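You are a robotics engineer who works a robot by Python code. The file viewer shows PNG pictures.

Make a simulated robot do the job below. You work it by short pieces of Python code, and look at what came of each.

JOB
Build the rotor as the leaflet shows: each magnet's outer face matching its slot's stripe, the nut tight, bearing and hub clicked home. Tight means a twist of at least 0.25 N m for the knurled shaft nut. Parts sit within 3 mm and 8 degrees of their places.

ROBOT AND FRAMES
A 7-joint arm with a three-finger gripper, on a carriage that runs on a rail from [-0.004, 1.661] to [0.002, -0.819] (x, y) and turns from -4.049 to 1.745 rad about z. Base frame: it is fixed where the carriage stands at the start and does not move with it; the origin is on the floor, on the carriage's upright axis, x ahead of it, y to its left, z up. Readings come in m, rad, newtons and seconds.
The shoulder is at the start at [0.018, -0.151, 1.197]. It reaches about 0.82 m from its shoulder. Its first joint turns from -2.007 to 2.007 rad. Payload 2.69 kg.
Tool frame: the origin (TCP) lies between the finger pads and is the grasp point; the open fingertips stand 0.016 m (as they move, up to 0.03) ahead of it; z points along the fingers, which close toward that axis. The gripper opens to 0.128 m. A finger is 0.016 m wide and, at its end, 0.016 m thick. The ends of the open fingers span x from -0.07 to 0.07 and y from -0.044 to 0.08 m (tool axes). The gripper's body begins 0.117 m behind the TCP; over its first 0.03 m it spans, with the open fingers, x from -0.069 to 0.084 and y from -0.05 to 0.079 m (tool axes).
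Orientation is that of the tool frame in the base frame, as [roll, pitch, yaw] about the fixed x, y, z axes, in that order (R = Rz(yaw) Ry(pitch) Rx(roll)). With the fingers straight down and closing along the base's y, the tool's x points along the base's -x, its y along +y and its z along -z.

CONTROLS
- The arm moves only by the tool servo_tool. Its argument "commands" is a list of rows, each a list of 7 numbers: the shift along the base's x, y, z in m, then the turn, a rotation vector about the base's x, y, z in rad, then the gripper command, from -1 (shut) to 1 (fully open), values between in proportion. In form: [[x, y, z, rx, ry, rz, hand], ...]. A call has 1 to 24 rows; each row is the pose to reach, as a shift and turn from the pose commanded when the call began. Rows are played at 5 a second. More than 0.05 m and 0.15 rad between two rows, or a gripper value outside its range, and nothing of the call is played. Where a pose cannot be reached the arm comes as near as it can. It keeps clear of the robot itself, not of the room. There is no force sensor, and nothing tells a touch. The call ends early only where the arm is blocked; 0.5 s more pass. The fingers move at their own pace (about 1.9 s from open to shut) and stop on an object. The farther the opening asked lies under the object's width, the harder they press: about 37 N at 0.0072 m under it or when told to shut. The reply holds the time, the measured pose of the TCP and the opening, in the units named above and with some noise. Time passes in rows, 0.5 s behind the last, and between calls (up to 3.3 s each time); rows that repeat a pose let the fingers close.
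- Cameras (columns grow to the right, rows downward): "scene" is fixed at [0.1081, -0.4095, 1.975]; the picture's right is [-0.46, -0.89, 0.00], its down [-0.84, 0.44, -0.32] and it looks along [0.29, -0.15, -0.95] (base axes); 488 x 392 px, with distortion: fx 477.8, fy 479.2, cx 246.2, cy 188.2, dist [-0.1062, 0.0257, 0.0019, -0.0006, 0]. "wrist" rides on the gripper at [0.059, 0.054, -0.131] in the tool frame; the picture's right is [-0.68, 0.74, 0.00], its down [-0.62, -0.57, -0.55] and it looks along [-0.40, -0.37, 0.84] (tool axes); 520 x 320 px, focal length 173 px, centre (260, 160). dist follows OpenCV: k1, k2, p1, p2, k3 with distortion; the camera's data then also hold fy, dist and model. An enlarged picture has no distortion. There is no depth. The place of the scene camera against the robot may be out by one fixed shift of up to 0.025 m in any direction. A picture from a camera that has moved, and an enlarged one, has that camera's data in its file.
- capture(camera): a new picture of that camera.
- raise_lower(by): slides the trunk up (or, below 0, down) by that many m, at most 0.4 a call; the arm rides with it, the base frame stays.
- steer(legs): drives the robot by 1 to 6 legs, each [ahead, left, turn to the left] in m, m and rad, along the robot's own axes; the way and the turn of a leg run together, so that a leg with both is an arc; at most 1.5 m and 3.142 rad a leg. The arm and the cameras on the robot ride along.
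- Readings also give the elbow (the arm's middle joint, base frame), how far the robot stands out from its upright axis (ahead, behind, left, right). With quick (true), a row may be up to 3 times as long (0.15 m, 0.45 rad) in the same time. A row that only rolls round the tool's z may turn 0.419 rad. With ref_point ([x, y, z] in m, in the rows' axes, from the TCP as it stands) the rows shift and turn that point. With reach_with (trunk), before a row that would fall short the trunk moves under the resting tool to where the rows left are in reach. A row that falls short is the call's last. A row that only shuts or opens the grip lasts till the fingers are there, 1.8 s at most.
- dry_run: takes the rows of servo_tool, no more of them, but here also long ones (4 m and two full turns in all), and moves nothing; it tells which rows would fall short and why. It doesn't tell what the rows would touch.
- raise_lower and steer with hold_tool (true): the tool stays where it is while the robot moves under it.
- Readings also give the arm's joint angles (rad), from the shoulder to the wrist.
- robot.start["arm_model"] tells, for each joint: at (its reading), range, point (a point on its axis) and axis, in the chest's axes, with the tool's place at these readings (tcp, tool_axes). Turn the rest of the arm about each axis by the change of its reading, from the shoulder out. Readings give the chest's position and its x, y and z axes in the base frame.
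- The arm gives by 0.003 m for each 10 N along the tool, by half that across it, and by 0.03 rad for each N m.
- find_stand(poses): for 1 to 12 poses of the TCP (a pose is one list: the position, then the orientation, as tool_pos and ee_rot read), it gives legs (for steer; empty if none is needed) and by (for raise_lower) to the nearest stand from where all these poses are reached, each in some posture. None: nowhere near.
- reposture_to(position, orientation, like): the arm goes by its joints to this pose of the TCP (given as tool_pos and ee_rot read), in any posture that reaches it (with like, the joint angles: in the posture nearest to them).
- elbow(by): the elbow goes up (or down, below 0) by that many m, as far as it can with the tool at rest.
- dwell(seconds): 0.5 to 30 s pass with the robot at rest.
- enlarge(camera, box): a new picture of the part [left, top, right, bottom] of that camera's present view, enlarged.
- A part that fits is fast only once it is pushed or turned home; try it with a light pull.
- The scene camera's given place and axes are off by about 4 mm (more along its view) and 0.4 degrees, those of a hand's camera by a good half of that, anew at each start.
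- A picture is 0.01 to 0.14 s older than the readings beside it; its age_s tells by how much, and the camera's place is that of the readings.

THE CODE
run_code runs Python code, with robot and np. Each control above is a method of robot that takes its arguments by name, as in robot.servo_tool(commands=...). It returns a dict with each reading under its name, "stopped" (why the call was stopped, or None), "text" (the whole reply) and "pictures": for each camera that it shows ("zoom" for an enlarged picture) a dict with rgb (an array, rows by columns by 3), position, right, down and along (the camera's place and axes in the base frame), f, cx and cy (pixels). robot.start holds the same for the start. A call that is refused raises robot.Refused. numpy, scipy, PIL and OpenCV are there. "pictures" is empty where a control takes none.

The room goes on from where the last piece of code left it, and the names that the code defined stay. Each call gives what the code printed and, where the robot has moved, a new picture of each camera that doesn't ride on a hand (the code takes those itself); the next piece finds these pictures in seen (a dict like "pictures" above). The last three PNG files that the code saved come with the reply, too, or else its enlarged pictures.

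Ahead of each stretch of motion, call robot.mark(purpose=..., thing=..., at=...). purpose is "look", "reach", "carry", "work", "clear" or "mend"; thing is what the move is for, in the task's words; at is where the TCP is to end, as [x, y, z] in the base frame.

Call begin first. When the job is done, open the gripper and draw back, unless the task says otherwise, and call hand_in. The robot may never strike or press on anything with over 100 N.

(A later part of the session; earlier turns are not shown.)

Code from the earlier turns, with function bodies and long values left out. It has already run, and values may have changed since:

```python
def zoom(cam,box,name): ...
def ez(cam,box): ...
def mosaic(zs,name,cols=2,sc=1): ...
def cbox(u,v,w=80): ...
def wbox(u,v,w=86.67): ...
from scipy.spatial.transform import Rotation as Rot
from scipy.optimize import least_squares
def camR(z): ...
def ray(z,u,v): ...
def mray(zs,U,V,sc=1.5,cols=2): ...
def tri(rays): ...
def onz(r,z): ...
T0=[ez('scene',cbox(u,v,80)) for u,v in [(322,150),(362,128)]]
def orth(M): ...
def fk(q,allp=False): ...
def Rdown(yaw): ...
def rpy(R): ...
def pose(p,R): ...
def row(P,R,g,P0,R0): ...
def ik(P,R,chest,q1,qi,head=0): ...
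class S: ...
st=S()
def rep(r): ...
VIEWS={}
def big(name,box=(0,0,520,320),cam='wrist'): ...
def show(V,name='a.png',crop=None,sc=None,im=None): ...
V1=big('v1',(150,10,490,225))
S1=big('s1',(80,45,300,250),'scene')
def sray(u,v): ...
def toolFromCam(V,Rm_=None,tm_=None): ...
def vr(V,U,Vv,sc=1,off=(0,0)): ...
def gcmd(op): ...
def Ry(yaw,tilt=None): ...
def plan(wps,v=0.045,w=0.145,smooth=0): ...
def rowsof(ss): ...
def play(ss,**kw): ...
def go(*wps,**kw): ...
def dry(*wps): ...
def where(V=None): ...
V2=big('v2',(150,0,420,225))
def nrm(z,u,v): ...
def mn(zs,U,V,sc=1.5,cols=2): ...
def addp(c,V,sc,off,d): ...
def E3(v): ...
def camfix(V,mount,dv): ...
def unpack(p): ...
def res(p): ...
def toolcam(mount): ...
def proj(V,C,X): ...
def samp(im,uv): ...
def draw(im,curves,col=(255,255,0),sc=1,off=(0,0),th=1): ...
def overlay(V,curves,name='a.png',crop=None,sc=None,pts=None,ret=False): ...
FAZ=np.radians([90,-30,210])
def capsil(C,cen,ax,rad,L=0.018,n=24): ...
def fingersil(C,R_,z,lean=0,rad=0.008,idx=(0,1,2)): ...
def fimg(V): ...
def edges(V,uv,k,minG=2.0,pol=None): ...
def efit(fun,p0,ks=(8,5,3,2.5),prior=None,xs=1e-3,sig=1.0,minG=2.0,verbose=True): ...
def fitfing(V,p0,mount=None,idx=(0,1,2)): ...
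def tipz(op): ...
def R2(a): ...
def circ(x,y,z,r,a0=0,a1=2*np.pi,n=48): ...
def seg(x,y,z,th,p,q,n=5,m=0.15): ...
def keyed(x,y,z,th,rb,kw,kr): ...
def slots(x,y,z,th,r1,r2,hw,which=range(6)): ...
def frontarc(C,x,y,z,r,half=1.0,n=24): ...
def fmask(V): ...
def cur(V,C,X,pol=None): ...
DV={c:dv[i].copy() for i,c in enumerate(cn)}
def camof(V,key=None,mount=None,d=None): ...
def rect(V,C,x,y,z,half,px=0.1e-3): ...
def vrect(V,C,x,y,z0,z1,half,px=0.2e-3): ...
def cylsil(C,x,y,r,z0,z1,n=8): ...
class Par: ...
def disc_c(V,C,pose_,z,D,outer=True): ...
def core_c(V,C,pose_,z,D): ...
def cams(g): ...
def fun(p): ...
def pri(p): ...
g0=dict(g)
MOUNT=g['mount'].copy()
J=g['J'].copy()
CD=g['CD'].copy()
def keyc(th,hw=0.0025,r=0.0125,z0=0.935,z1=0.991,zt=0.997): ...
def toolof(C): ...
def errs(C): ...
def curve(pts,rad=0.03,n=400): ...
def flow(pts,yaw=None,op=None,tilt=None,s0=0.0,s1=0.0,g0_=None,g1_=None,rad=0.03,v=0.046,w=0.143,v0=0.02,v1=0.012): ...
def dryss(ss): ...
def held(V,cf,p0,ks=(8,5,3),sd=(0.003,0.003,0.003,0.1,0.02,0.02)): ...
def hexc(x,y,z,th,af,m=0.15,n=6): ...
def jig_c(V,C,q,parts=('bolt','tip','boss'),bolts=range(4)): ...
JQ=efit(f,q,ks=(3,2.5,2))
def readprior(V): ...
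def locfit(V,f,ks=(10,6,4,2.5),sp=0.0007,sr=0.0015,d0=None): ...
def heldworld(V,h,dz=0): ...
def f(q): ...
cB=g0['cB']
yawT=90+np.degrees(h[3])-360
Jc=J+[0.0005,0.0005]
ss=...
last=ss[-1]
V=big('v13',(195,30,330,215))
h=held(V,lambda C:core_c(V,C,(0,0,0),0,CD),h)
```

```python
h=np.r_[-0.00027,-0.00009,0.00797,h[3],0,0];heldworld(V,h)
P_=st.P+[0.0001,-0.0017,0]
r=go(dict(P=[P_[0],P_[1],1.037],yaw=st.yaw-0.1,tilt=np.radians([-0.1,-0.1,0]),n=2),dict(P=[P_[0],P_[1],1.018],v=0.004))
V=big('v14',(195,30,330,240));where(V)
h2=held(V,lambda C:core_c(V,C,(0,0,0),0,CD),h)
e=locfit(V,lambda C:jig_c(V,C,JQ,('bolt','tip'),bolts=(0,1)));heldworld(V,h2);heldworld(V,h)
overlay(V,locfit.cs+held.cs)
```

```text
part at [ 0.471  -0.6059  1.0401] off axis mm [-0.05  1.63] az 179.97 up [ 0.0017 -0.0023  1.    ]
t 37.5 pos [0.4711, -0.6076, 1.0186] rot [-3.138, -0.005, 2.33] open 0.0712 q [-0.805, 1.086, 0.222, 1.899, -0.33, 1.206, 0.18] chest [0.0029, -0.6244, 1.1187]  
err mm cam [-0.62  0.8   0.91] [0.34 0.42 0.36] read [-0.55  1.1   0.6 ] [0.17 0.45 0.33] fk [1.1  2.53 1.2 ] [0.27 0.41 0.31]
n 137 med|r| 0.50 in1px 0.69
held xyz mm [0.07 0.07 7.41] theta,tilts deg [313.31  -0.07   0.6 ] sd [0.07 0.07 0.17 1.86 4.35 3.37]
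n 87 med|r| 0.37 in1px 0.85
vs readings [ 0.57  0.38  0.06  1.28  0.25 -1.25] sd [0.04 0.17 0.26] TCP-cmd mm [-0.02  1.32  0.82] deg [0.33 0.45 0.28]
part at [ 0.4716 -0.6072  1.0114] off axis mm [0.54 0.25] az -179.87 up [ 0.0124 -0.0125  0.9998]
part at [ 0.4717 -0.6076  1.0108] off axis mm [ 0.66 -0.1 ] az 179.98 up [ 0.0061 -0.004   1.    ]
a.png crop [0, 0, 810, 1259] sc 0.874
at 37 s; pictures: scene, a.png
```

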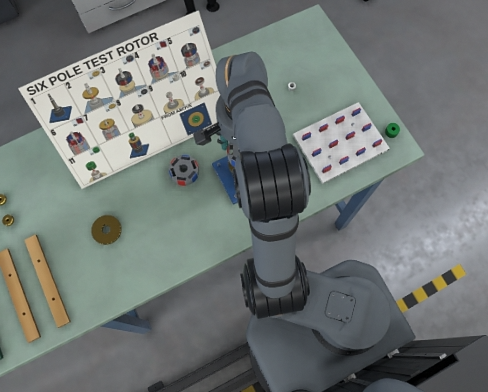

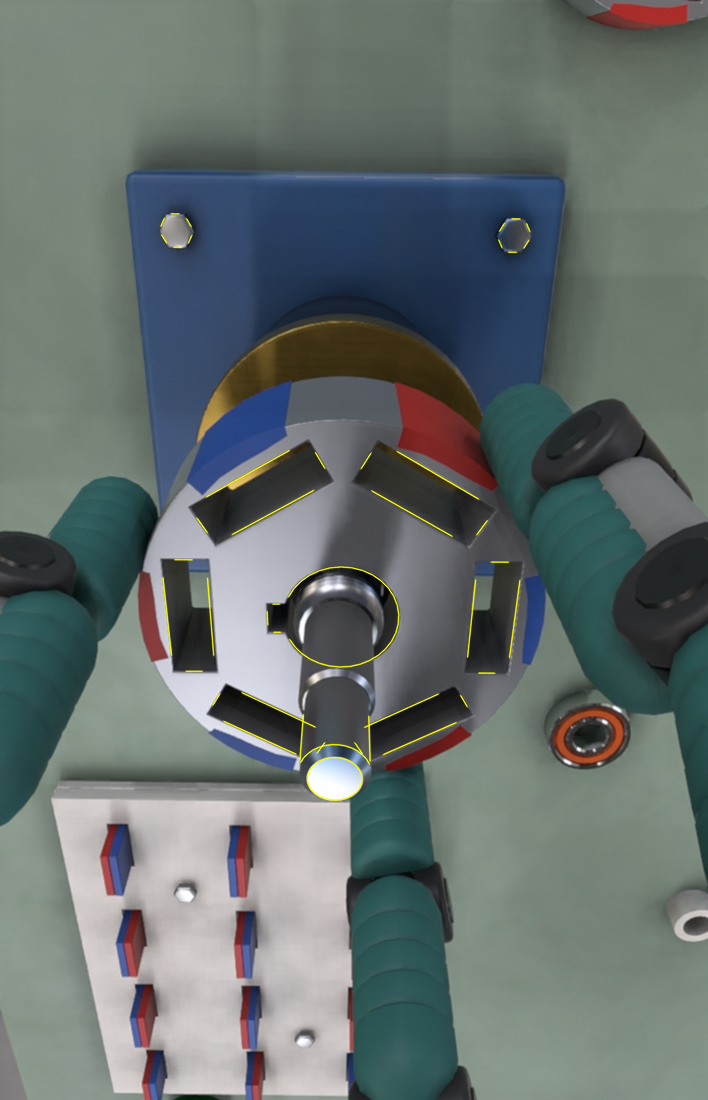

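```python
P_=st.P+[-0.0004,0.0,0]
ss=flow([[P_[0],P_[1],0.9735]],tilt=np.radians([-0.25,-0.3,0]),yaw=st.yaw-0.1,s1=0.03,v=0.010,v0=0.005,v1=0.003)
r=play(ss)
V=big('v15',(195,20,330,240));where(V)
h2=held(V,lambda C:core_c(V,C,(0,0,0),0,CD),h)
e=locfit(V,lambda C:jig_c(V,C,JQ,('bolt','tip'),bolts=(0,1)));heldworld(V,h2);heldworld(V,h)
overlay(V,locfit.cs+held.cs)
```

```text
t 38.9 pos [0.4715, -0.6075, 0.9744] rot [3.141, 0.004, 2.318] open 0.0712 q [-0.897, 1.197, 0.321, 1.953, -0.269, 1.011, 0.234] chest [0.0024, -0.6255, 1.1183]  
err mm cam [-1.69  0.04  1.26] [ 0.25  0.19 -0.01] read [0.25 1.2  0.9 ] [ 0.11  0.12 -0.25] fk [0.03 1.46 2.19] [ 0.25  0.19 -0.24]
n 132 med|r| 0.65 in1px 0.67
held xyz mm [-0.02  0.    7.51] theta,tilts deg [313.32  -0.07   0.78] sd [0.07 0.06 0.16 1.66 3.93 3.28]
n 79 med|r| 0.23 in1px 0.91
vs readings [ 0.62  0.61  0.46  1.05  0.25 -1.14] sd [0.03 0.13 0.15] TCP-cmd mm [-0.09  1.23  1.54] deg [ 0.24  0.17 -0.19]
part at [ 0.4712 -0.6075  0.9675] off axis mm [0.14 0.02] az 179.55 up [ 0.0061 -0.0107  0.9999]
part at [ 0.4713 -0.6077  0.9671] off axis mm [ 0.25 -0.23] az 179.41 up [-0.0023  0.0002  1.    ]
a.png crop [0, 0, 810, 1319] sc 0.834
at 39 s; pictures: scene, a.png
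```

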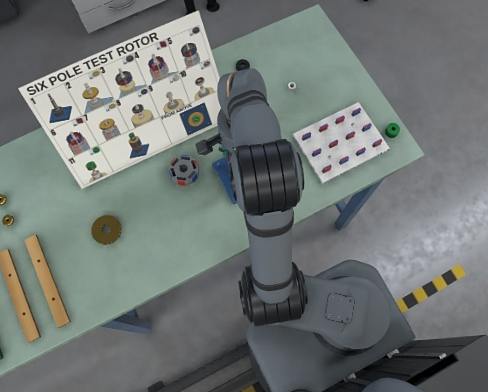

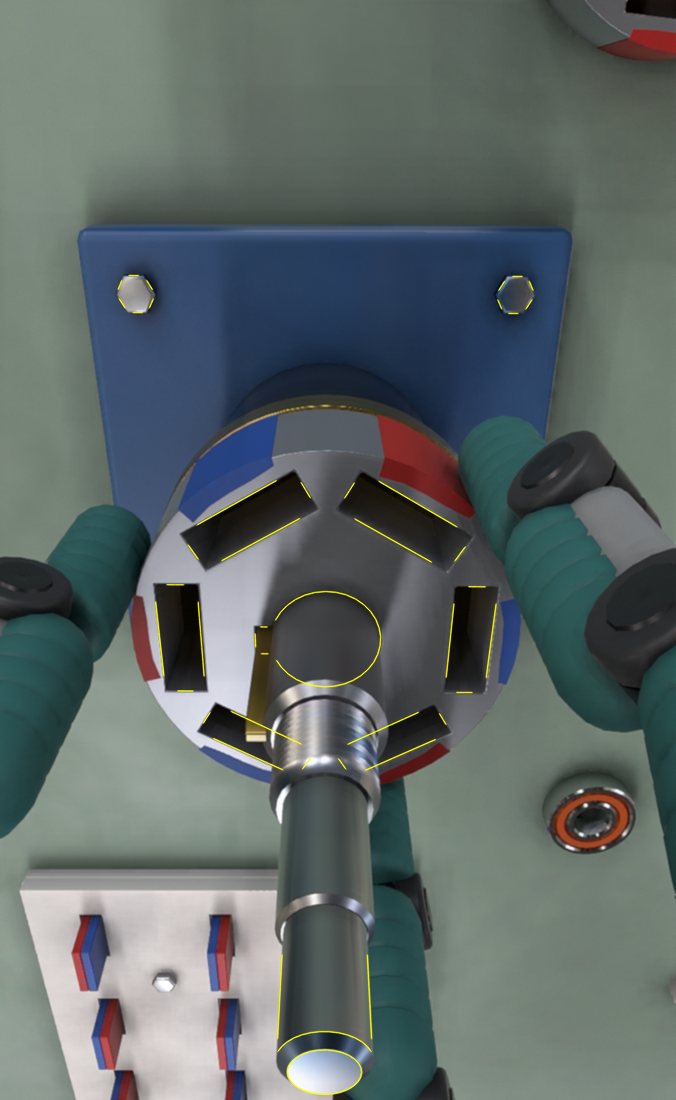

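```python
TC=(g0['ptbf'][:2]+g0['ptbn'][:2])/2;print(TC)
tth=np.arctan2(*(g0['pc4'][:2]-g0['pc1'][:2])[::-1]);tth2=np.arctan2(*(g0['pc3'][:2]-g0['pc4'][:2])[::-1])-np.pi/2;print(np.degrees([tth,tth2]))
T0[0]['cam']=T0[1]['cam']='scene'
def mpos(i,j,th=0.0): return TC+R2(th)@np.array([(i-1)*0.05,(1.5-j)*0.05])
Cs=camof(S1)
ims=[]
for z in (0.890,):
  for V,C in [(V1,camof(V1)),(T0[0],Cs),(V2,camof(V2)),(VIEWS['v14'],camof(VIEWS['v14']))]:
    ims.append(rect(V,C,*mpos(0,0),z,0.02,0.04/370))
  for V,C in [(V1,camof(V1)),(T0[0],Cs),(V2,camof(V2)),(VIEWS['v14'],camof(VIEWS['v14']))]:
    ims.append(rect(V,C,*mpos(1,1),z,0.02,0.04/370))
mosaic(ims,'a.png',4)
```

```text
[ 0.4317 -0.8668]
[0.1799 0.2092]
at 39 s; pictures: a.png
```

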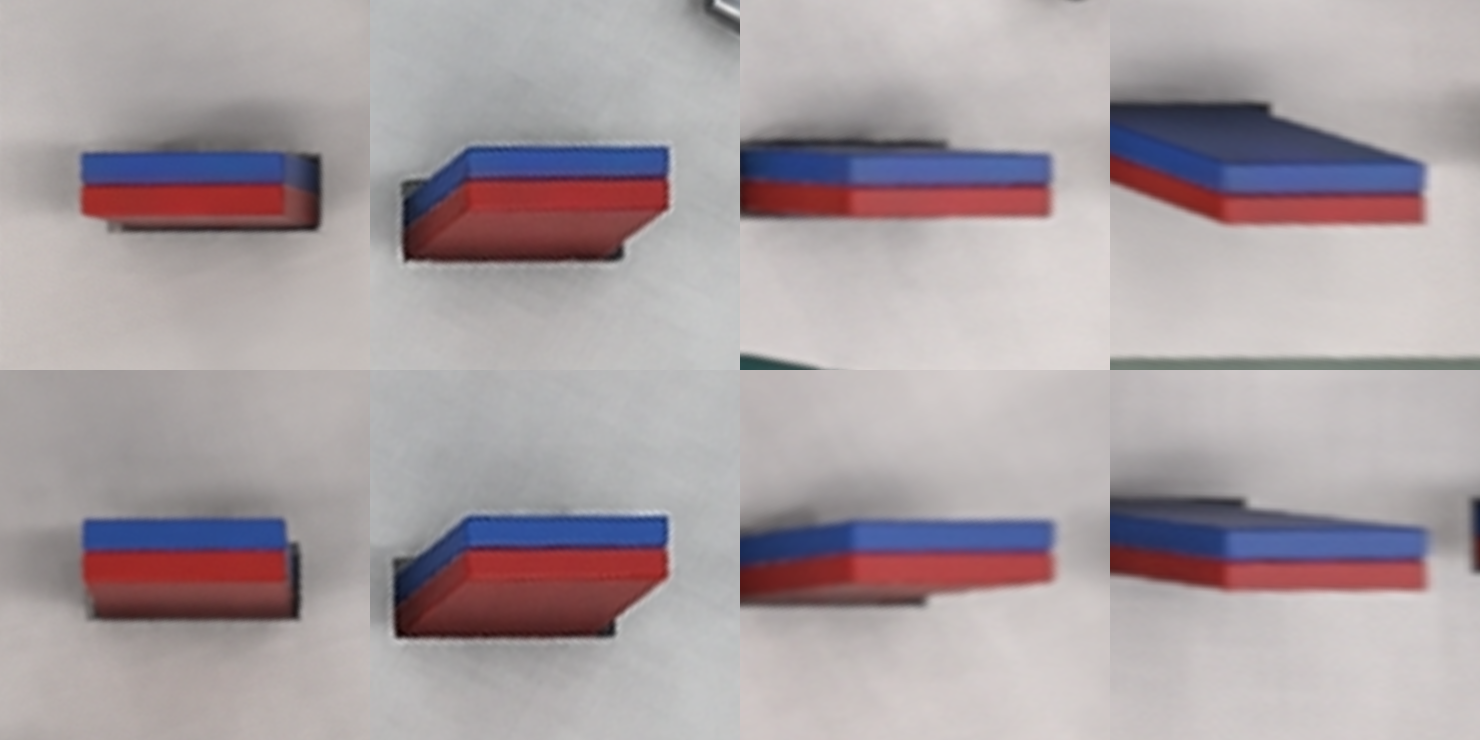

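```python
def mag_c(V,C,x,y,z,th,hw,ht,H=0.0,allsides=False,drop=0.0):
    """top face of a magnet, thickness along local x. Only silhouette edges and the colour boundary"""
    o=[cur(V,C,seg(x,y,z,th,(0,-hw),(0,hw),8))]
    cl=R2(-th)@(C[0][:2]-[x,y])
    for s_ in (1,-1):
        if allsides or s_*cl[0]<ht-0.002: o.append(cur(V,C,seg(x,y,z,th,(s_*ht,-hw),(s_*ht,hw),8)))
        else: o.append((lambda c:(c[0],c[1],c[2]&False,None))(cur(V,C,seg(x,y,z,th,(s_*ht,-hw),(s_*ht,hw),8))))
        if allsides or s_*cl[1]<hw-0.002: o.append(cur(V,C,seg(x,y,z,th,(-ht,s_*hw),(ht,s_*hw),4,0.2)))
        else: o.append((lambda c:(c[0],c[1],c[2]&False,None))(cur(V,C,seg(x,y,z,th,(-ht,s_*hw),(ht,s_*hw),4,0.2))))
    return o
MV=[(V1,camof(V1)),(T0[0],Cs),(T0[1],Cs),(V2,camof(V2))]
def f(p): return sum([mag_c(V,C,*(p[:2]+R2(p[2])@np.array([(i-1)*p[6],(1.5-j)*p[6]])),p[3],p[2],p[4],p[5]) for V,C in MV for i in range(3) for j in range(4)],[])
pm=efit(f,[*TC,0.003,0.8925,0.0109,0.0033,0.05],ks=(4,3,2));print(pm*1e3,efit.sd*1e3)
MP={}
for i in range(3):
  for j in range(4):
    p0=np.r_[pm[:2]+R2(pm[2])@np.array([(i-1)*pm[6],(1.5-j)*pm[6]]),pm[2]]
    p=efit(lambda p:sum([mag_c(V,C,p[0],p[1],pm[3],p[2],pm[4],pm[5]) for V,C in MV],[]),p0,ks=(3,2),verbose=False);MP[i,j]=p
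    x=samp(V1['rgb'].astype(float),proj(V1,camof(V1),[[p[0]-0.0017,p[1],pm[3]]]))[0]
    print(i,j,p,((p-p0)*1e3).round(2),'-x face','red' if x[0]>x[2] else 'blue')
overlay(V1,[c[1] for c in f(pm) if c[0] is V1 and c[2].any()],crop=(240,30,1000,760))
```

```text
n 806 med|r| 0.17 in1px 1.00
[ 431.6611 -866.8063    2.0346  893.1448   10.8009    3.3476   49.8295] [0.0302 0.0435 0.2854 0.1205 0.0494 0.0294 0.0204]
0 0 [ 0.3817 -0.7922  0.0047] [ 0.06 -0.02  2.68] -x face red
0 1 [ 0.3817 -0.842   0.0019] [-0.07  0.01 -0.12] -x face blue
0 2 [ 0.3818 -0.8918  0.005 ] [-0.07  0.01  3.01] -x face blue
0 3 [ 0.382  -0.9416 -0.0016] [ 0.04  0.01 -3.59] -x face red
1 0 [ 0.4315 -0.7921  0.0029] [-0.04 -0.03  0.86] -x face blue
1 1 [ 0.4316 -0.8419  0.0006] [ 0.02  0.01 -1.46] -x face red
1 2 [ 0.4317 -0.8917  0.0003] [ 0.03  0.02 -1.69] -x face red
1 3 [ 0.4318 -0.9416  0.0014] [-0.02  0.   -0.66] -x face blue
2 0 [ 0.4813 -0.792   0.0024] [-0.02 -0.03  0.34] -x face blue
2 1 [ 0.4815 -0.8418 -0.0011] [ 0.03 -0.   -3.1 ] -x face red
2 2 [ 0.4816 -0.8916  0.0019] [ 0.03  0.04 -0.16] -x face red
2 3 [ 0.4816 -0.9414  0.0035] [-0.02  0.    1.43] -x face blue
a.png crop [240, 30, 1000, 760] sc 1.507
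at 39 s; pictures: a.png
```

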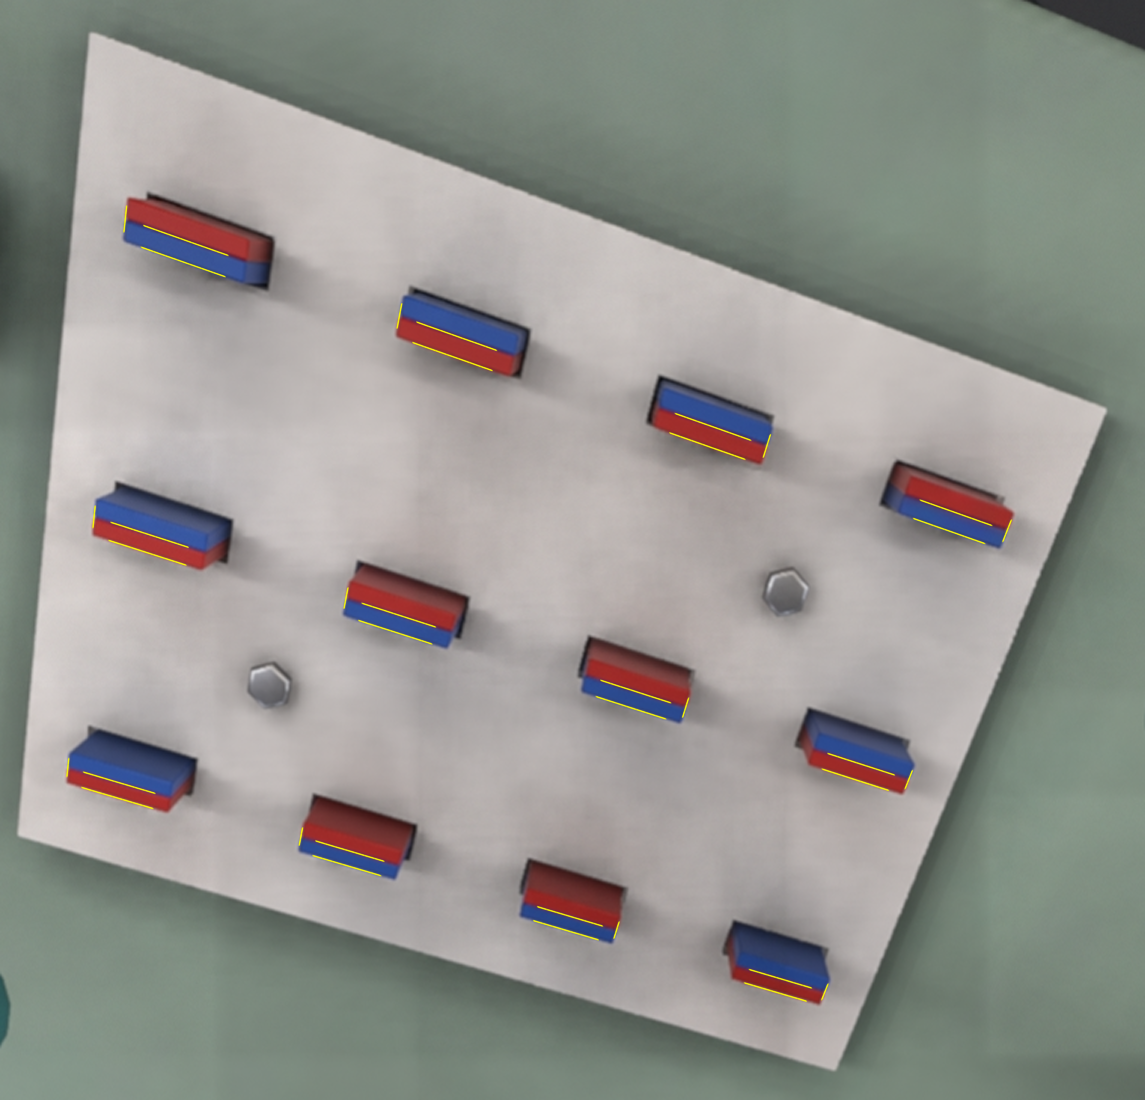

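```python
MZ=pm[3];MHW,MHT=0.0108,0.00335
Rs=np.array([71.37,64.95,58.4,51.8,48.83,43.04]);Zs=np.array([15.92,20.32,23.76,26.2,27.23,28.85])
s=least_squares(lambda p:p[0]-p[1]+np.sqrt(p[1]**2-(Rs-p[2])**2)-Zs,[30,62,32]);print(s.x,s.fun,[s.x[0]-s.x[1]+np.sqrt(s.x[1]**2-(R_-s.x[2])**2) for R_ in (15,20,25)])
r=go(dict(d=[0,0,-0.001]))
robot.mark(purpose='clear',thing='first rotor core',at=[*J,1.02])
r=go(dict(op=0.088))
def ydir(yaw): return np.array([np.cos(np.radians(yaw)),np.sin(np.radians(yaw))])
MOFF=0.0036
m_=MP[2,0][:2]-MOFF*ydir(0)
robot.mark(purpose='reach',thing='magnet',at=[*m_,0.908])
ss=flow([[*st.P[:2],1.02],[J[0]+0.012,J[1]-0.09,1.02],[*m_,0.99],[*m_,0.932]],yaw=0.1,tilt=[0,0,0],op=0.026,s0=0.10,s1=0.02,v0=0.012,v1=0.008,rad=0.025,v=0.035);print(len(ss))
dryss(ss);r=play(ss)
V=big('v16',(195,60,340,215));where(V)
LEFT=[(i,j) for i in range(3) for j in range(4)]
def tray_c(V,C,which=None): return sum([mag_c(V,C,MP[k][0],MP[k][1],MZ,pm[2],MHW,MHT) for k in (LEFT if which is None else which)],[])
e=locfit(V,lambda C:tray_c(V,C))
p,cs=fitfing(V,[0.0205,0.021,0.025,0.008]);print(p*1e3)
overlay(V,locfit.cs+cs)
```

```text
[30.3203 72.3634 28.1142] [ 0.0489 -0.0768 -0.0822  0.1341  0.0617 -0.0857] [np.float64(29.12205817829866), np.float64(29.863935425426945), np.float64(30.25326034112416)]
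t 39.3 pos [0.4703, -0.6077, 0.9751] rot [3.141, 0.004, 2.318] open 0.0712 q [-0.897, 1.197, 0.321, 1.953, -0.269, 1.007, 0.232] chest [0.0023, -0.6251, 1.1184]  
t 40.2 pos [0.4703, -0.6081, 0.9728] rot [3.141, 0.004, 2.318] open 0.0877 q [-0.899, 1.199, 0.323, 1.958, -0.267, 0.998, 0.236] chest [0.0021, -0.6255, 1.1183]  
10
t 42.7 pos [0.478, -0.7917, 0.9323] rot [-3.138, -0.002, 1.573] open 0.0257 q [-0.581, 1.283, 0.555, 1.752, -0.262, 0.977, 0.592] chest [0.0022, -0.6255, 1.1183]  
err mm cam [-0.68 -0.47  1.1 ] [0.08 0.24 0.02] read [0.28 0.29 0.3 ] [0.11 0.21 0.03] fk [0.16 0.25 1.42] [ 0.02  0.17 -0.11]
n 72 med|r| 0.14 in1px 0.83
vs readings [ 0.09  1.1  -0.45  0.1  -0.12 -0.69] sd [0.08 0.25 0.25] TCP-cmd mm [-0.1   1.01  0.26] deg [ 0.1   0.22 -0.02]
n 113 med|r| 0.22 in1px 0.88
[20.5573 21.3657 24.0966  7.8143]
a.png crop [0, 0, 869, 929] sc 1.184
at 43 s; pictures: scene, a.png
```

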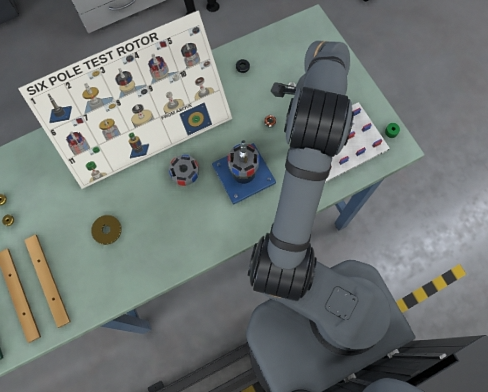

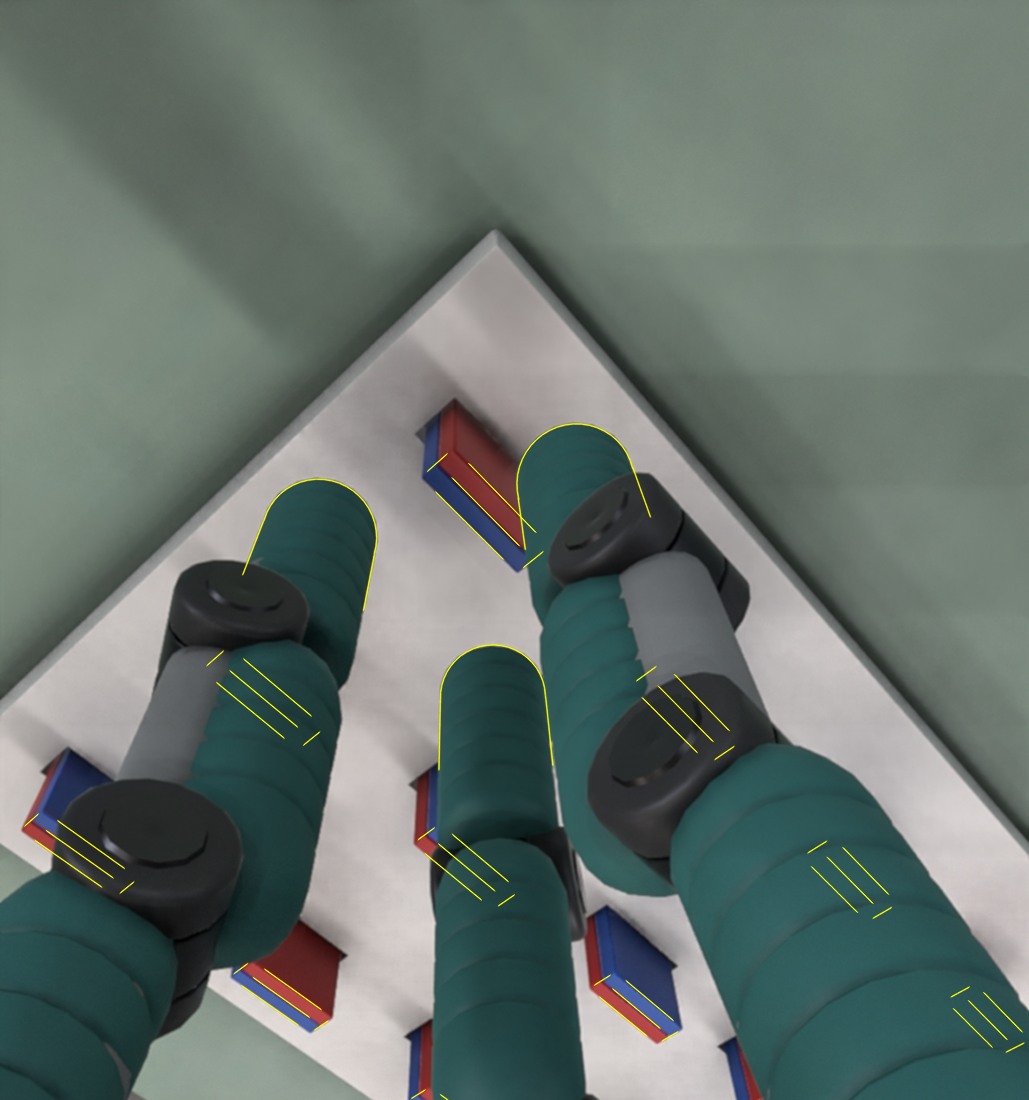

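```python
tgt=np.r_[m_-e[0][:2],0.9085-e[0][2]]
ss=flow([tgt],v0=0.012,v1=0.005);ss+=plan([dict(P=tgt,op=0.006)])[-1:]
r=play(ss)
V=big('v17',(215,90,310,200));where(V)
e=locfit(V,lambda C:tray_c(V,C))
p,cs=fitfing(V,[0.015,0.0205,0.025,0.008]);print(p*1e3)
overlay(V,locfit.cs+cs)
```

```text
t 44.3 pos [0.4774, -0.7939, 0.9093] rot [-3.14, -0.002, 1.574] open 0.0139 q [-0.593, 1.299, 0.609, 1.77, -0.236, 0.892, 0.609] chest [0.0022, -0.6255, 1.1183]  
err mm cam [-1.04 -0.77 -0.1 ] [0.13 0.24 0.05] read [-0.42 -0.91  1.06] [0.11 0.09 0.08] fk [-0.46  0.66  1.24] [0.08 0.17 0.09]
n 12 med|r| 0.15 in1px 0.92
vs readings [ 0.91  0.   -0.26 -0.01 -0.06 -0.02] sd [0.19 0.7  0.5 ] TCP-cmd mm [ 0.19 -0.84  0.22] deg [0.12 0.16 0.07]
n 96 med|r| 0.19 in1px 0.93
[14.2379 20.3407 19.2674  7.8236]
a.png crop [0, 0, 570, 660] sc 1.667
at 44 s; pictures: scene, a.png
```

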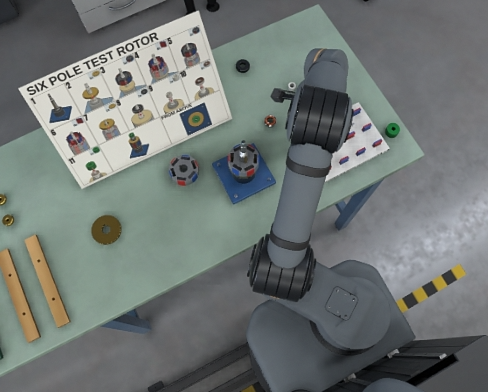

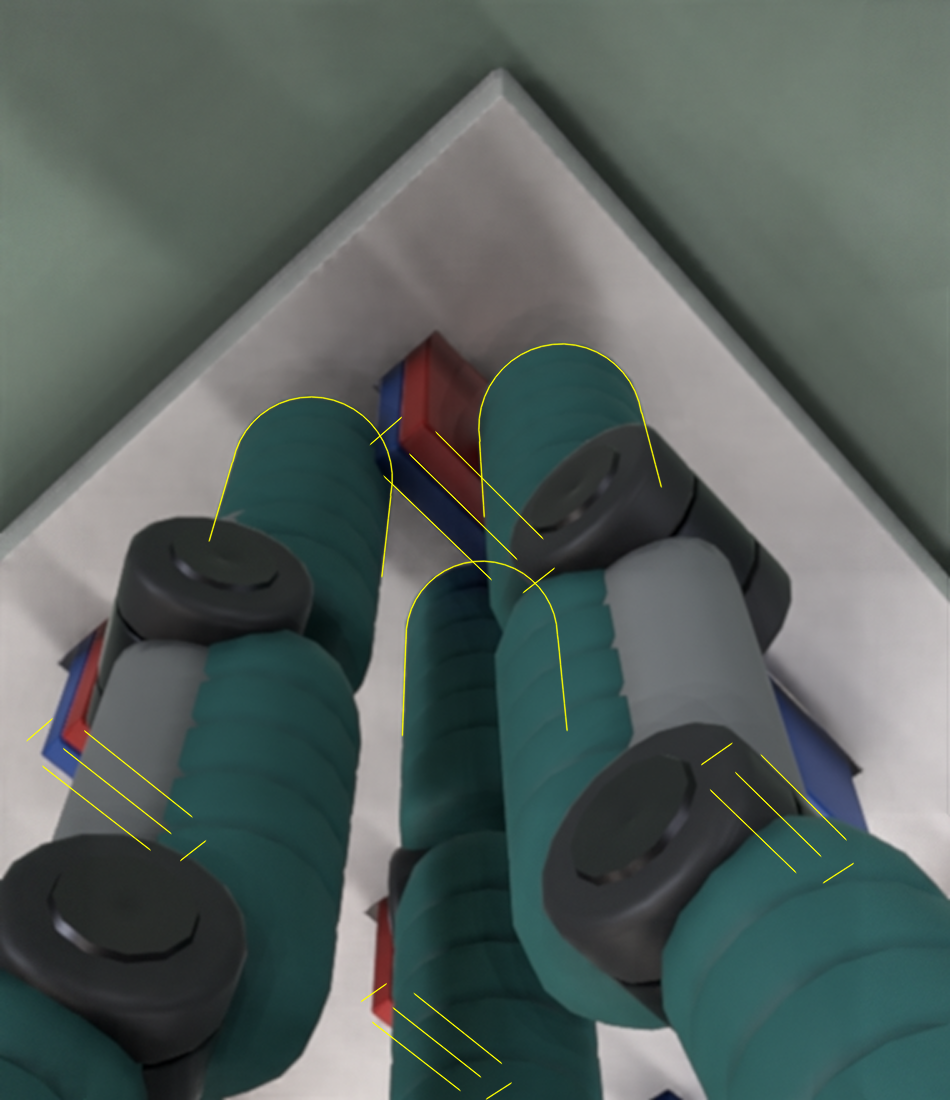

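```python
CORE=dict(x=J[0],y=J[1],th=np.radians(179.5),z=0.9662)
RS=(CD[4]+CD[5])/2
def slotxy(az): 
    a=az+np.degrees(CORE['th'])-180;return np.array([CORE['x'],CORE['y']]),a
c_,a_=slotxy(-60);hv=c_+(RS-MOFF)*ydir(a_)
robot.mark(purpose='carry',thing='magnet',at=[*hv,0.997])
z0=st.P[2]
ss=[np.r_[st.P+[0,0,d],st.yaw,st.g,st.tilt] for d in (0.004,0.011)]
P_save=st.P.copy();st.P=ss[-1][:3].copy()
ss+=flow([st.P+[0,0,0.05],[*(c_+0.085*ydir(a_)),1.035],[*(hv+0.004*ydir(a_)),1.026],[*hv,1.011]],yaw=a_,s0=0.02,s1=0.045,v0=0.012,v1=0.005,rad=[0.03,0.03,0.01],v=0.04)
st.P=P_save;print(len(ss))
dryss(ss);r=play(ss)
V=big('v18',(215,60,320,215));where(V)
def corew(V,C,which=range(6)): return [cur(V,C,c) for c in slots(CORE['x'],CORE['y'],CORE['z'],CORE['th'],CD[4],CD[5],CD[6],which)]
overlay(V,[c[1] for c in corew(V,camof(V,d=readprior(V)))])
```

```text
13
t 47.3 pos [0.4849, -0.629, 1.0098] rot [-3.14, 0.003, 0.519] open 0.0139 q [-0.894, 1.241, 0.332, 1.772, -0.339, 1.223, 1.922] chest [0.0023, -0.6256, 1.1183]  
err mm cam [ 0.94 -3.53 -2.62] [0.11 0.14 0.23] read [ 2.38 -1.23 -1.2 ] [-0.01  0.19  0.24] fk [ 1.97 -1.84 -0.94] [-0.01  0.2   0.16]
a.png crop [0, 0, 629, 929] sc 1.184
at 47 s; pictures: scene, a.png
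```

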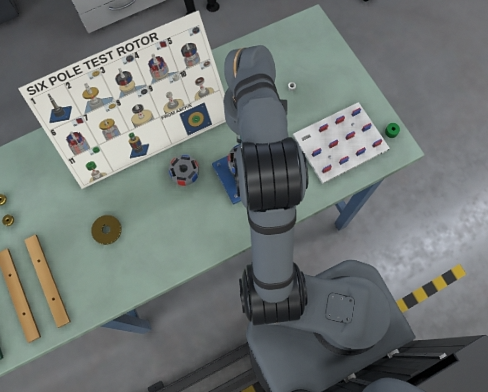

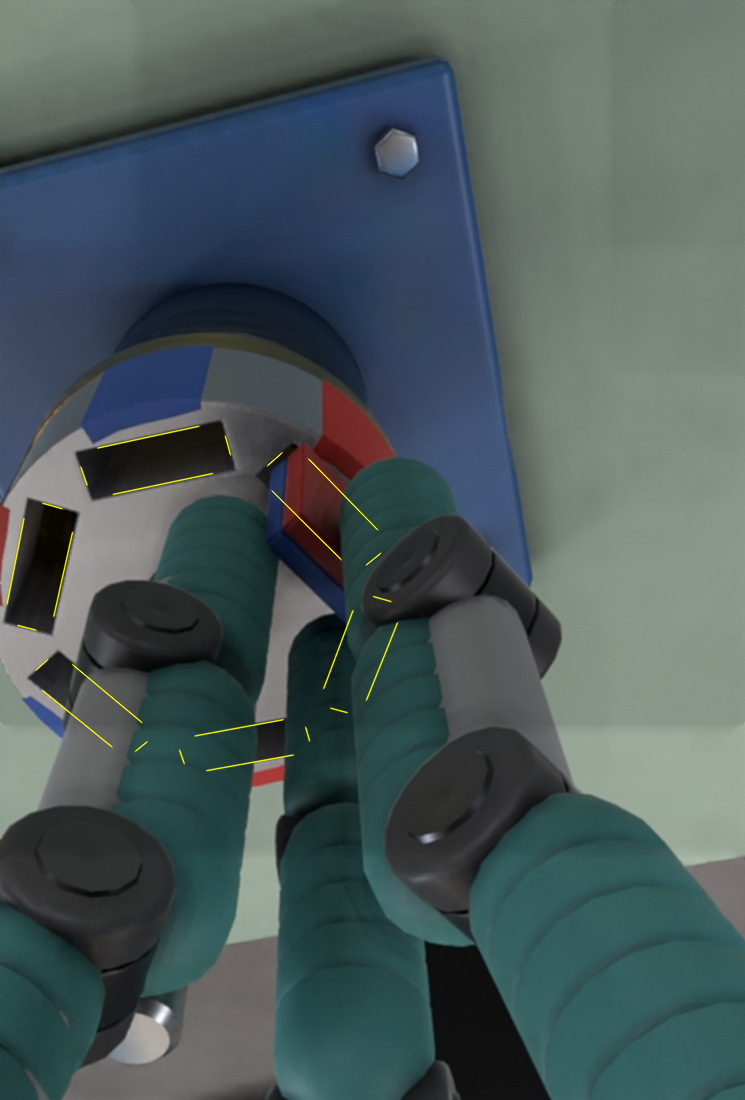

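```python
V18=V
e=locfit(V,lambda C:corew(V,C,(3,4))+jig_c(V,C,JQ,('bolt',),(2,)))
V18f=big('v18f',(130,110,420,320));DV['v18f']=DV['v18']
Ct=toolcam(MOUNT)
def fpt(i,R_,z,lat=0):
    u=np.array([np.cos(FAZ[i]),np.sin(FAZ[i]),0]);w=np.array([-u[1],u[0],0]);return u*R_+w*lat+np.array([0,0,z])
def tray_tool(V,u,v): return Ct[0],(lambda d:d/np.linalg.norm(d))(Ct[1]@np.r_[nrm(V,u,v),1])
# cap centres seen on finger 1 and 2 (opposite sides): solve R,z,lateral
def capfit(V,uv1,uv2):
    s=least_squares(lambda p:np.r_[proj(V,Ct,fpt(0,p[0],p[1],-p[2]))[0]-uv1,proj(V,Ct,fpt(1,p[0],p[1],p[2]))[0]-uv2],[0.02,-0.02,0.01],x_scale=1e-3);print(s.x*1e3,s.fun.round(1))
capfit(V18,np.array([407,556])/1.184,np.array([156,609])/1.184)
capfit(V18,np.array([444,797])/1.184,np.array([89,859])/1.184)
show(V18f,'a.png',sc=0.85)
```

```text
n 54 med|r| 0.54 in1px 0.72
vs readings [ 0.09 -0.05  0.47 -1.48  0.13 -0.93] sd [0.17 0.16 0.37] TCP-cmd mm [ 1.74 -2.45 -1.44] deg [-0.03  0.18  0.18]
[ 21.4802 -16.4205   9.7475] [ 0.2  1.  -0.2 -1. ]
[ 22.0332 -58.1074   9.7373] [-0.  -0.2  0.   0.2]
a.png scale 0.85 (1259, 1739, 3)
at 47 s; pictures: a.png
```

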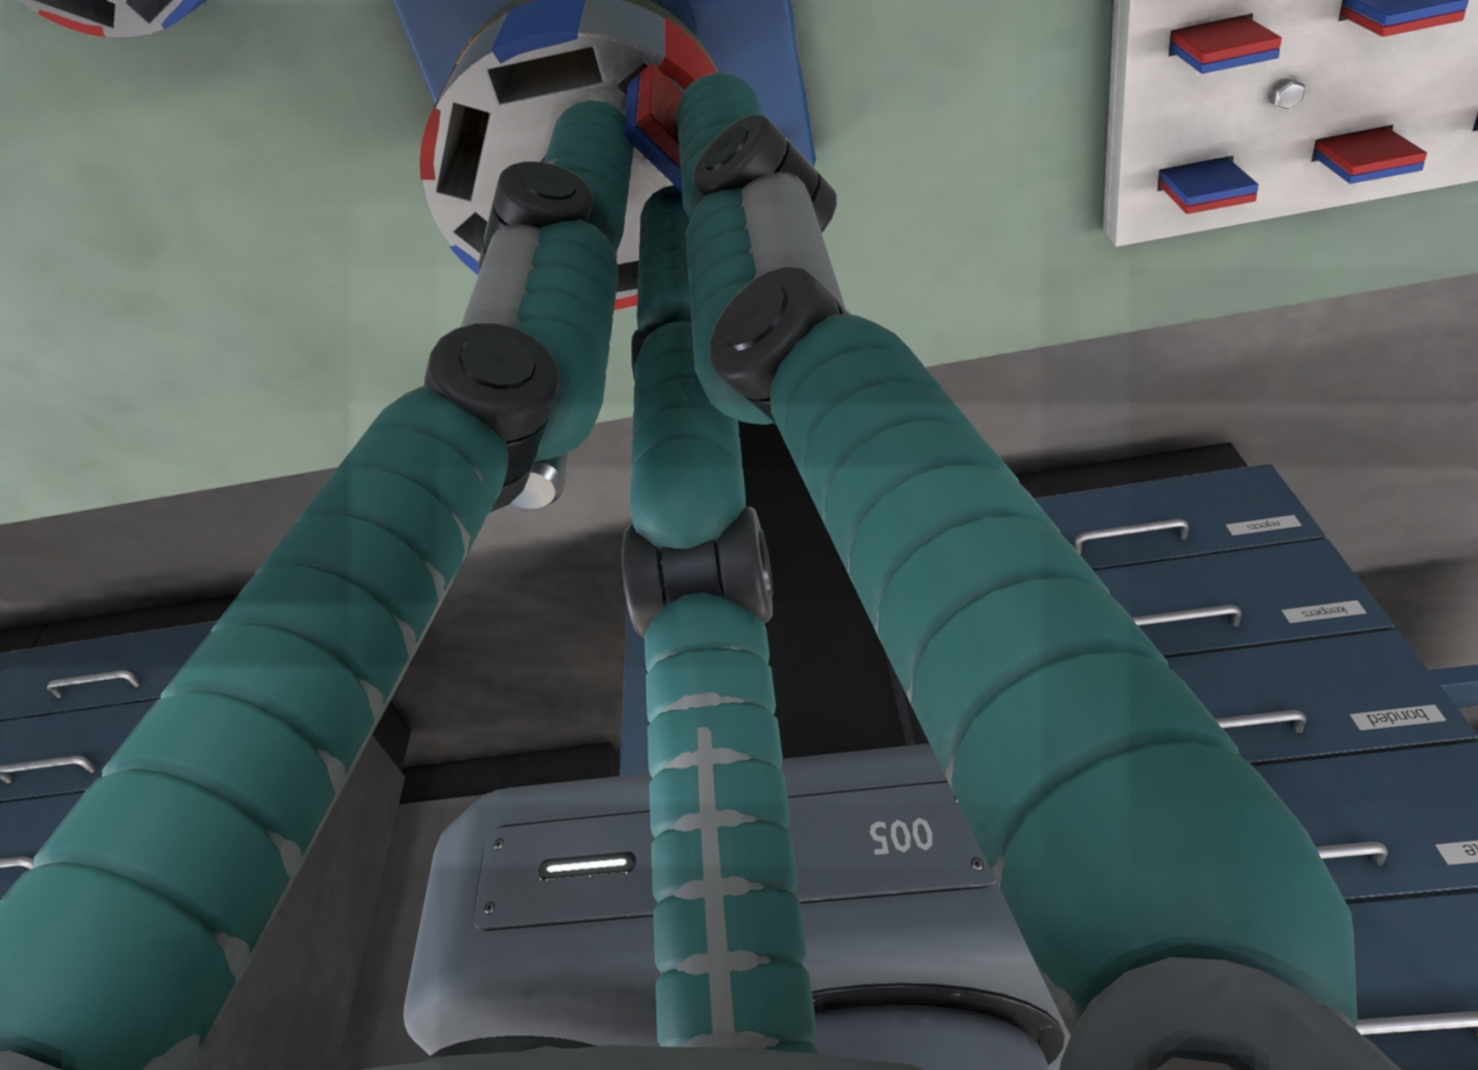

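```python
def L3(a,b,n=8,m=0.12):
    t=np.linspace(m,1-m,n)[:,None];return np.array(a)*(1-t)+np.array(b)*t
RB=np.array([1,0,-1.])/np.sqrt(2)
def maghand_c(V,C,H,weak=True):
    w,t=MHW,MHT
    cs=[L3((0,w,0),(0,-0.002,0),10),L3((-t,w-0.002,0),(-t,-0.005,0),10),L3((0,w,0),(0,w,-H),12,0.08),L3((-t,w,-0.010),(-t,w,-H),8),L3((-t,w,-H),(t,w,-H),6,0.15),L3((t,w,-H),(t,0.003,-H),6)]
    if weak: cs+=[L3((t,w,0),(t,0.002,0),6),L3((-t,w,0),(t,w,0),5,0.2),L3((t,w,0),(t,w,-H),8)]
    return [cur(V,C,c) for c in cs]
def magR(p): return E3([p[4],p[5],0])@Rot.from_euler('z',p[3]).as_matrix()@np.diag([1,-1,-1.])
def magfit(V,p0,H=None,ks=(6,4,3,2),sdxy=0.0002,cxy=(0,0.0036),sdz=0.001):
    Ct=toolcam(MOUNT)
    def f(p):
        Rr=magR(p);C=(Rr.T@(Ct[0]-p[:3]),Rr.T@Ct[1]);return maghand_c(V,C,p[6] if H is None else H)
    p0=np.array(p0,float)
    def pr(p):
        Rr=magR(p);c=p[:3]-Rr[:,2]*(0.0203-p[2])  # centre at the pads' contact height
        return np.r_[(c[:2]-cxy)/sdxy,(p[2]-p0[2])/sdz,(p[3]-np.pi/2)/0.015,p[4:6]/0.03,(p[6]-p0[6])/0.001]
    p=efit(f,p0,ks=ks,prior=pr,minG=1.0);Rr=magR(p);Hh=p[6] if H is None else H
    b=p[:3]-Rr[:,2]*Hh
    print('top',(p[:3]*1e3).round(2),'th,tilts',np.degrees(p[3:6]).round(2),'H',round(Hh*1e3,2),'bottom',(b*1e3).round(2),'sd',(efit.sd*1e3).round(2))
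    magfit.cs=[c[1] for c in f(p)];return p,b,Rr
p,b,Rr=magfit(V18,[0,0.0036,0.0155,np.pi/2,0,0,0.0244])
c0=proj(V18,Ct,[0.005,0.004,0.028])[0]
def near(V,c0,cs,h=110,sc=3):
    return overlay(V,cs,crop=(c0[0]-h,c0[1]-h,c0[0]+h,c0[1]+h),sc=sc,ret=True)
mosaic([near(V18,c0,[]),near(V18,c0,magfit.cs+locfit.cs)],'a.png',2)
```

```text
n 69 med|r| 0.23 in1px 0.87
top [ 0.24  3.34 15.14] th,tilts [90.12 -0.45 -0.03] H 24.49 bottom [ 0.22  3.53 39.63] sd [ 0.13  0.15  0.42  8.08 10.49  9.64  0.78]
at 47 s; pictures: a.png
```

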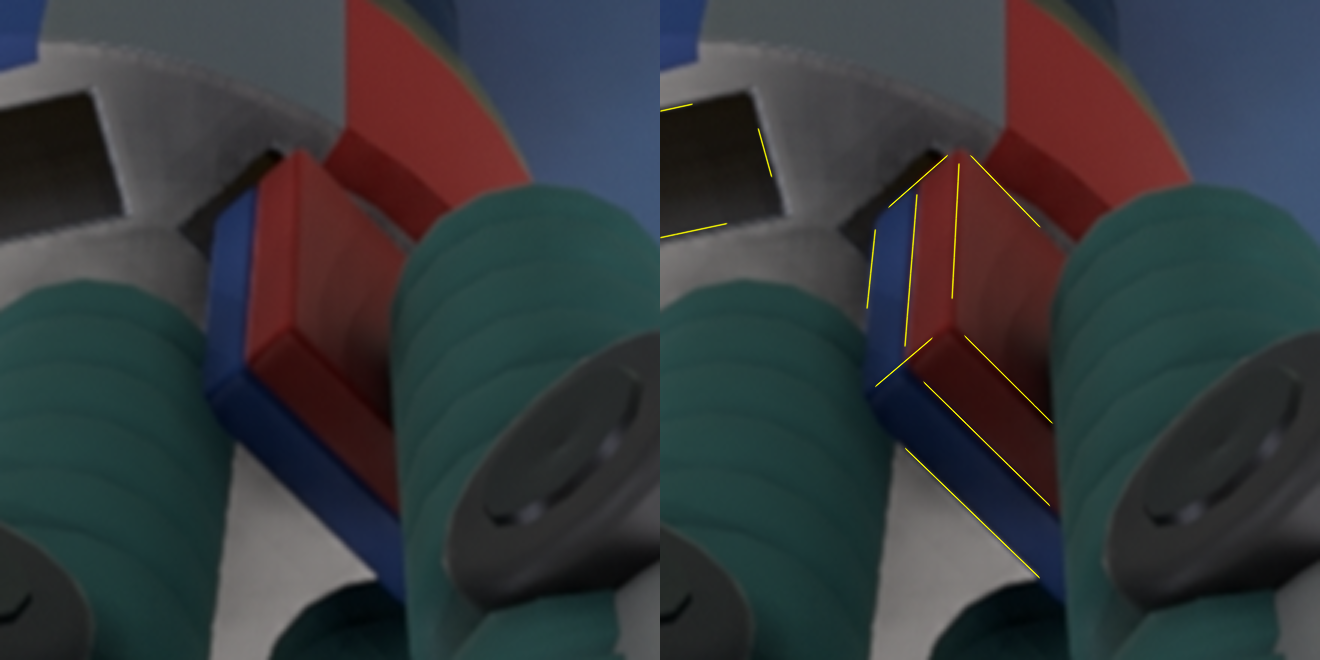

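```python
def segdist(o,X,a,b):
    # min distance between segments o-X[i] and a-b
    d1=X-o;d2=b-a;r=o-a;A=(d1*d1).sum(1);E=d2@d2;F=d2@r;Cc=d1@r;B=d1@d2
    den=A*E-B*B;s=np.clip((B*F-Cc*E)/np.maximum(den,1e-18),0,1);t=np.clip((B*s+F)/E,0,1);s=np.clip((B*t-Cc)/A,0,1)
    return np.linalg.norm(o+d1*s[:,None]-a-t[:,None]*d2,axis=1)
def fcaps(op):
    R_=op/2+0.0075;zt=0.0223-0.068+np.sqrt(0.068**2-(R_-0.031)**2);o=[]
    for i in range(3):
        P=lambda dr,dz,l=0:fpt(i,R_+dr,zt+dz,l)
        o+=[(P(0,0),P(0.001,-0.028),0.0085),(P(0.0072,-0.0368,-0.005),P(0.0072,-0.0368,0.005),0.0088),(P(0.0015,-0.043),P(0.002,-0.073),0.009),(P(0.0072,-0.0368),P(0.0078,-0.0785),0.008),(P(0.0078,-0.0785,-0.005),P(0.0078,-0.0785,0.005),0.009),(P(0.006,-0.0785),fpt(i,0.036,-0.125),0.0095)]
    return o
def occl(V,C,X,op=None,mag=None,shaft=True):
    p,R=toolof(C);op=V['log']['opening'] if op is None else op
    caps=[(p+R@a,p+R@b,r_) for a,b,r_ in fcaps(op)]
    if mag is not None:
        for x in (-0.0078,-0.0026,0.0026,0.0078): caps.append((p+R@np.array([x,0.0035,0.0175]),p+R@np.array([x,0.0035,0.0375]),0.0049))
    ok=np.ones(len(X),bool)
    for a,b,r_ in caps: ok&=segdist(C[0],X,a,b)>r_
    if shaft:
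        zb=max(X[:,2].max()+0.008,0.0)
        for z0,z1,r_ in [(zb,0.99,0.0115),(max(zb,1.0),1.008,0.009),(max(zb,1.01),1.052,0.007)]:
            if z1>z0: ok&=segdist(C[0],X,np.r_[J,z0],np.r_[J,z1])>r_
    return ok
def polsign(V,C,X,Xout):
    uv=proj(V,C,X);t=uv[-1]-uv[0];n=np.array([t[1],-t[0]]);return np.sign(n@(proj(V,C,Xout)[0]-uv.mean(0)))
GREY=np.ones(3)/np.sqrt(3)
def core_edges(x,y,z,th,ST,which=range(6),stripes=True,n=10):
    o=[]
    r1,r2,hw=CD[4:7]
    for i in which:
        t=th+i*np.pi/3;W=lambda a,b,dz=0:np.r_[np.array([x,y])+R2(t)@np.array([a,b]),z+dz]
        o+=[(seg(x,y,z,t,(r1,-hw),(r1,hw),n,0.07),W(r1-0.002,0),GREY),(seg(x,y,z,t,(r2,-hw),(r2,hw),n,0.07),W(r2+0.002,0),GREY),
            (seg(x,y,z,t,(r1,hw),(r2,hw),5,0.2),W(RS,hw+0.002),GREY),(seg(x,y,z,t,(r1,-hw),(r2,-hw),5,0.2),W(RS,-hw-0.002),GREY)]
        if stripes:
            col=np.array([1,-0.5,-0.5]) if i%2==0 else np.array([-0.7,-0.3,1.]);col=col/np.linalg.norm(col)
            o.append((circ(x,y,z,ST[0],t-ST[1]*0.8,t+ST[1]*0.8,n),W(ST[0]+0.002,0),col))
            for s_ in (1,-1):
                u=np.array([np.cos(ST[1]),s_*np.sin(ST[1])]);o.append((seg(x,y,z,t,u*ST[0],u*0.0357,3,0.28),W(0.034,0),col))
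    return o
def mkfun(V,edgef,C0,**kw):
    E0=edgef(None);masks=[occl(V,C0,X,**kw) for X,_,_ in E0];pols=[None if c is None else polsign(V,C0,X,Xo)*c for X,Xo,c in E0]
    keep=[i for i,m_ in enumerate(masks) if m_.any()]
    def f(p,C):
        E=edgef(p);return [(V,proj(V,C,E[i][0]),masks[i],pols[i]) for i in keep]
    return f
# calibrate stripe shape and slot size at close range
V=VIEWS['v11'];C=camof(V)
def ef(p):
    p=np.r_[cB,0.033,0.26] if p is None else p
    return core_edges(p[0],p[1],g0['zc'],p[2],p[3:5])
f=mkfun(V,ef,C,shaft=False);p=efit(lambda p:f(p,C),np.r_[cB,0.033,0.26],ks=(5,3,2));print(p-np.r_[cB,0,0]);STP=p[3:5]
overlay(V,[c[1] for c in f(p,C)],'b.png',crop=(150,180,650,680),sc=1.6)
def corefit(V,mag=True,ks=(8,5,3,2),sth=0.01,bolts=(),sp=0.0007,which=range(6)):
    m0=readprior(V);C0=camof(V,d=m0)
    def ef(p): return core_edges(CORE['x'],CORE['y'],CORE['z'],CORE['th']+(0 if p is None else p[6]),STP,which)
    f=mkfun(V,ef,C0,mag=mag or None)
    ff=lambda p:f(p,camof(V,d=p[:6]))
    p=efit(ff,np.r_[m0,0],ks=ks,prior=lambda p:(p-np.r_[m0,0])/np.r_[[sp]*3,[0.0015]*3,sth],minG=1.0);DV[V['name']]=p[:6]
    P,R=toolof(camof(V));e=(P-V['Pcmd'],Rot.from_matrix(R@V['Rcmd'].T).as_rotvec())
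    print('vs readings',((p[:6]-m0)*1e3).round(2),'sd',(efit.sd[:3]*1e3).round(2),'core az %.2f'%np.degrees(CORE['th']+p[6]),'TCP-cmd',(e[0]*1e3).round(2),np.degrees(e[1]).round(2))
    corefit.cs=[c[1][c[2]] for c in ff(p) if c[2].sum()>1];return P,R,CORE['th']+p[6],e
def magoff(P,R,th,b,Rr,az):
    a=az+np.degrees(th)-180;sc_=np.array([CORE['x'],CORE['y']])+RS*ydir(a)
    bw=P+R@b;Rw=R@Rr;d=bw[:2]-sc_;da=(np.degrees(np.arctan2(Rw[1,0],Rw[0,0]))-a+180)%360-180
    print('bottom off slot: radial %.2f tang %.2f  xy'%(d@ydir(a)*1e3,d@ydir(a+90)*1e3),(d*1e3).round(2),'gap %.2f'%((bw[2]-CORE['z'])*1e3),'dyaw %.2f'%da,'up',Rw[:,2].round(4));return d,bw[2]-CORE['z'],da
pM,b,Rr=magfit(V18,[0,0.0036,0.0155,np.pi/2,0,0,0.0244])
P,R,th,e=corefit(V18);d,gap,da=magoff(P,R,th,b,Rr,-60)
overlay(V18,corefit.cs+magfit.cs,crop=(0,250,420,700))
```

```text
n 256 med|r| 0.29 in1px 0.96
[ 0.     -0.      0.0003  0.0329  0.2602]
b.png crop [150, 180, 650, 680] sc 1.6
n 69 med|r| 0.23 in1px 0.87
top [ 0.24  3.34 15.14] th,tilts [90.12 -0.45 -0.03] H 24.49 bottom [ 0.22  3.53 39.63] sd [ 0.13  0.15  0.42  8.08 10.49  9.64  0.78]
n 95 med|r| 0.37 in1px 0.81
vs readings [-0.18  0.21 -0.33 -0.13  0.09 -0.05] sd [0.12 0.11 0.27] core az 179.65 TCP-cmd [ 1.48 -2.18 -2.24] [0.04 0.17 0.23]
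bottom off slot: radial 2.47 tang 0.28  xy [ 1.46 -2.01] gap 2.92 dyaw -0.05 up [-0.0003  0.0063  1.    ]
a.png crop [0, 250, 420, 700] sc 2.444
at 47 s; pictures: b.png, a.png
```

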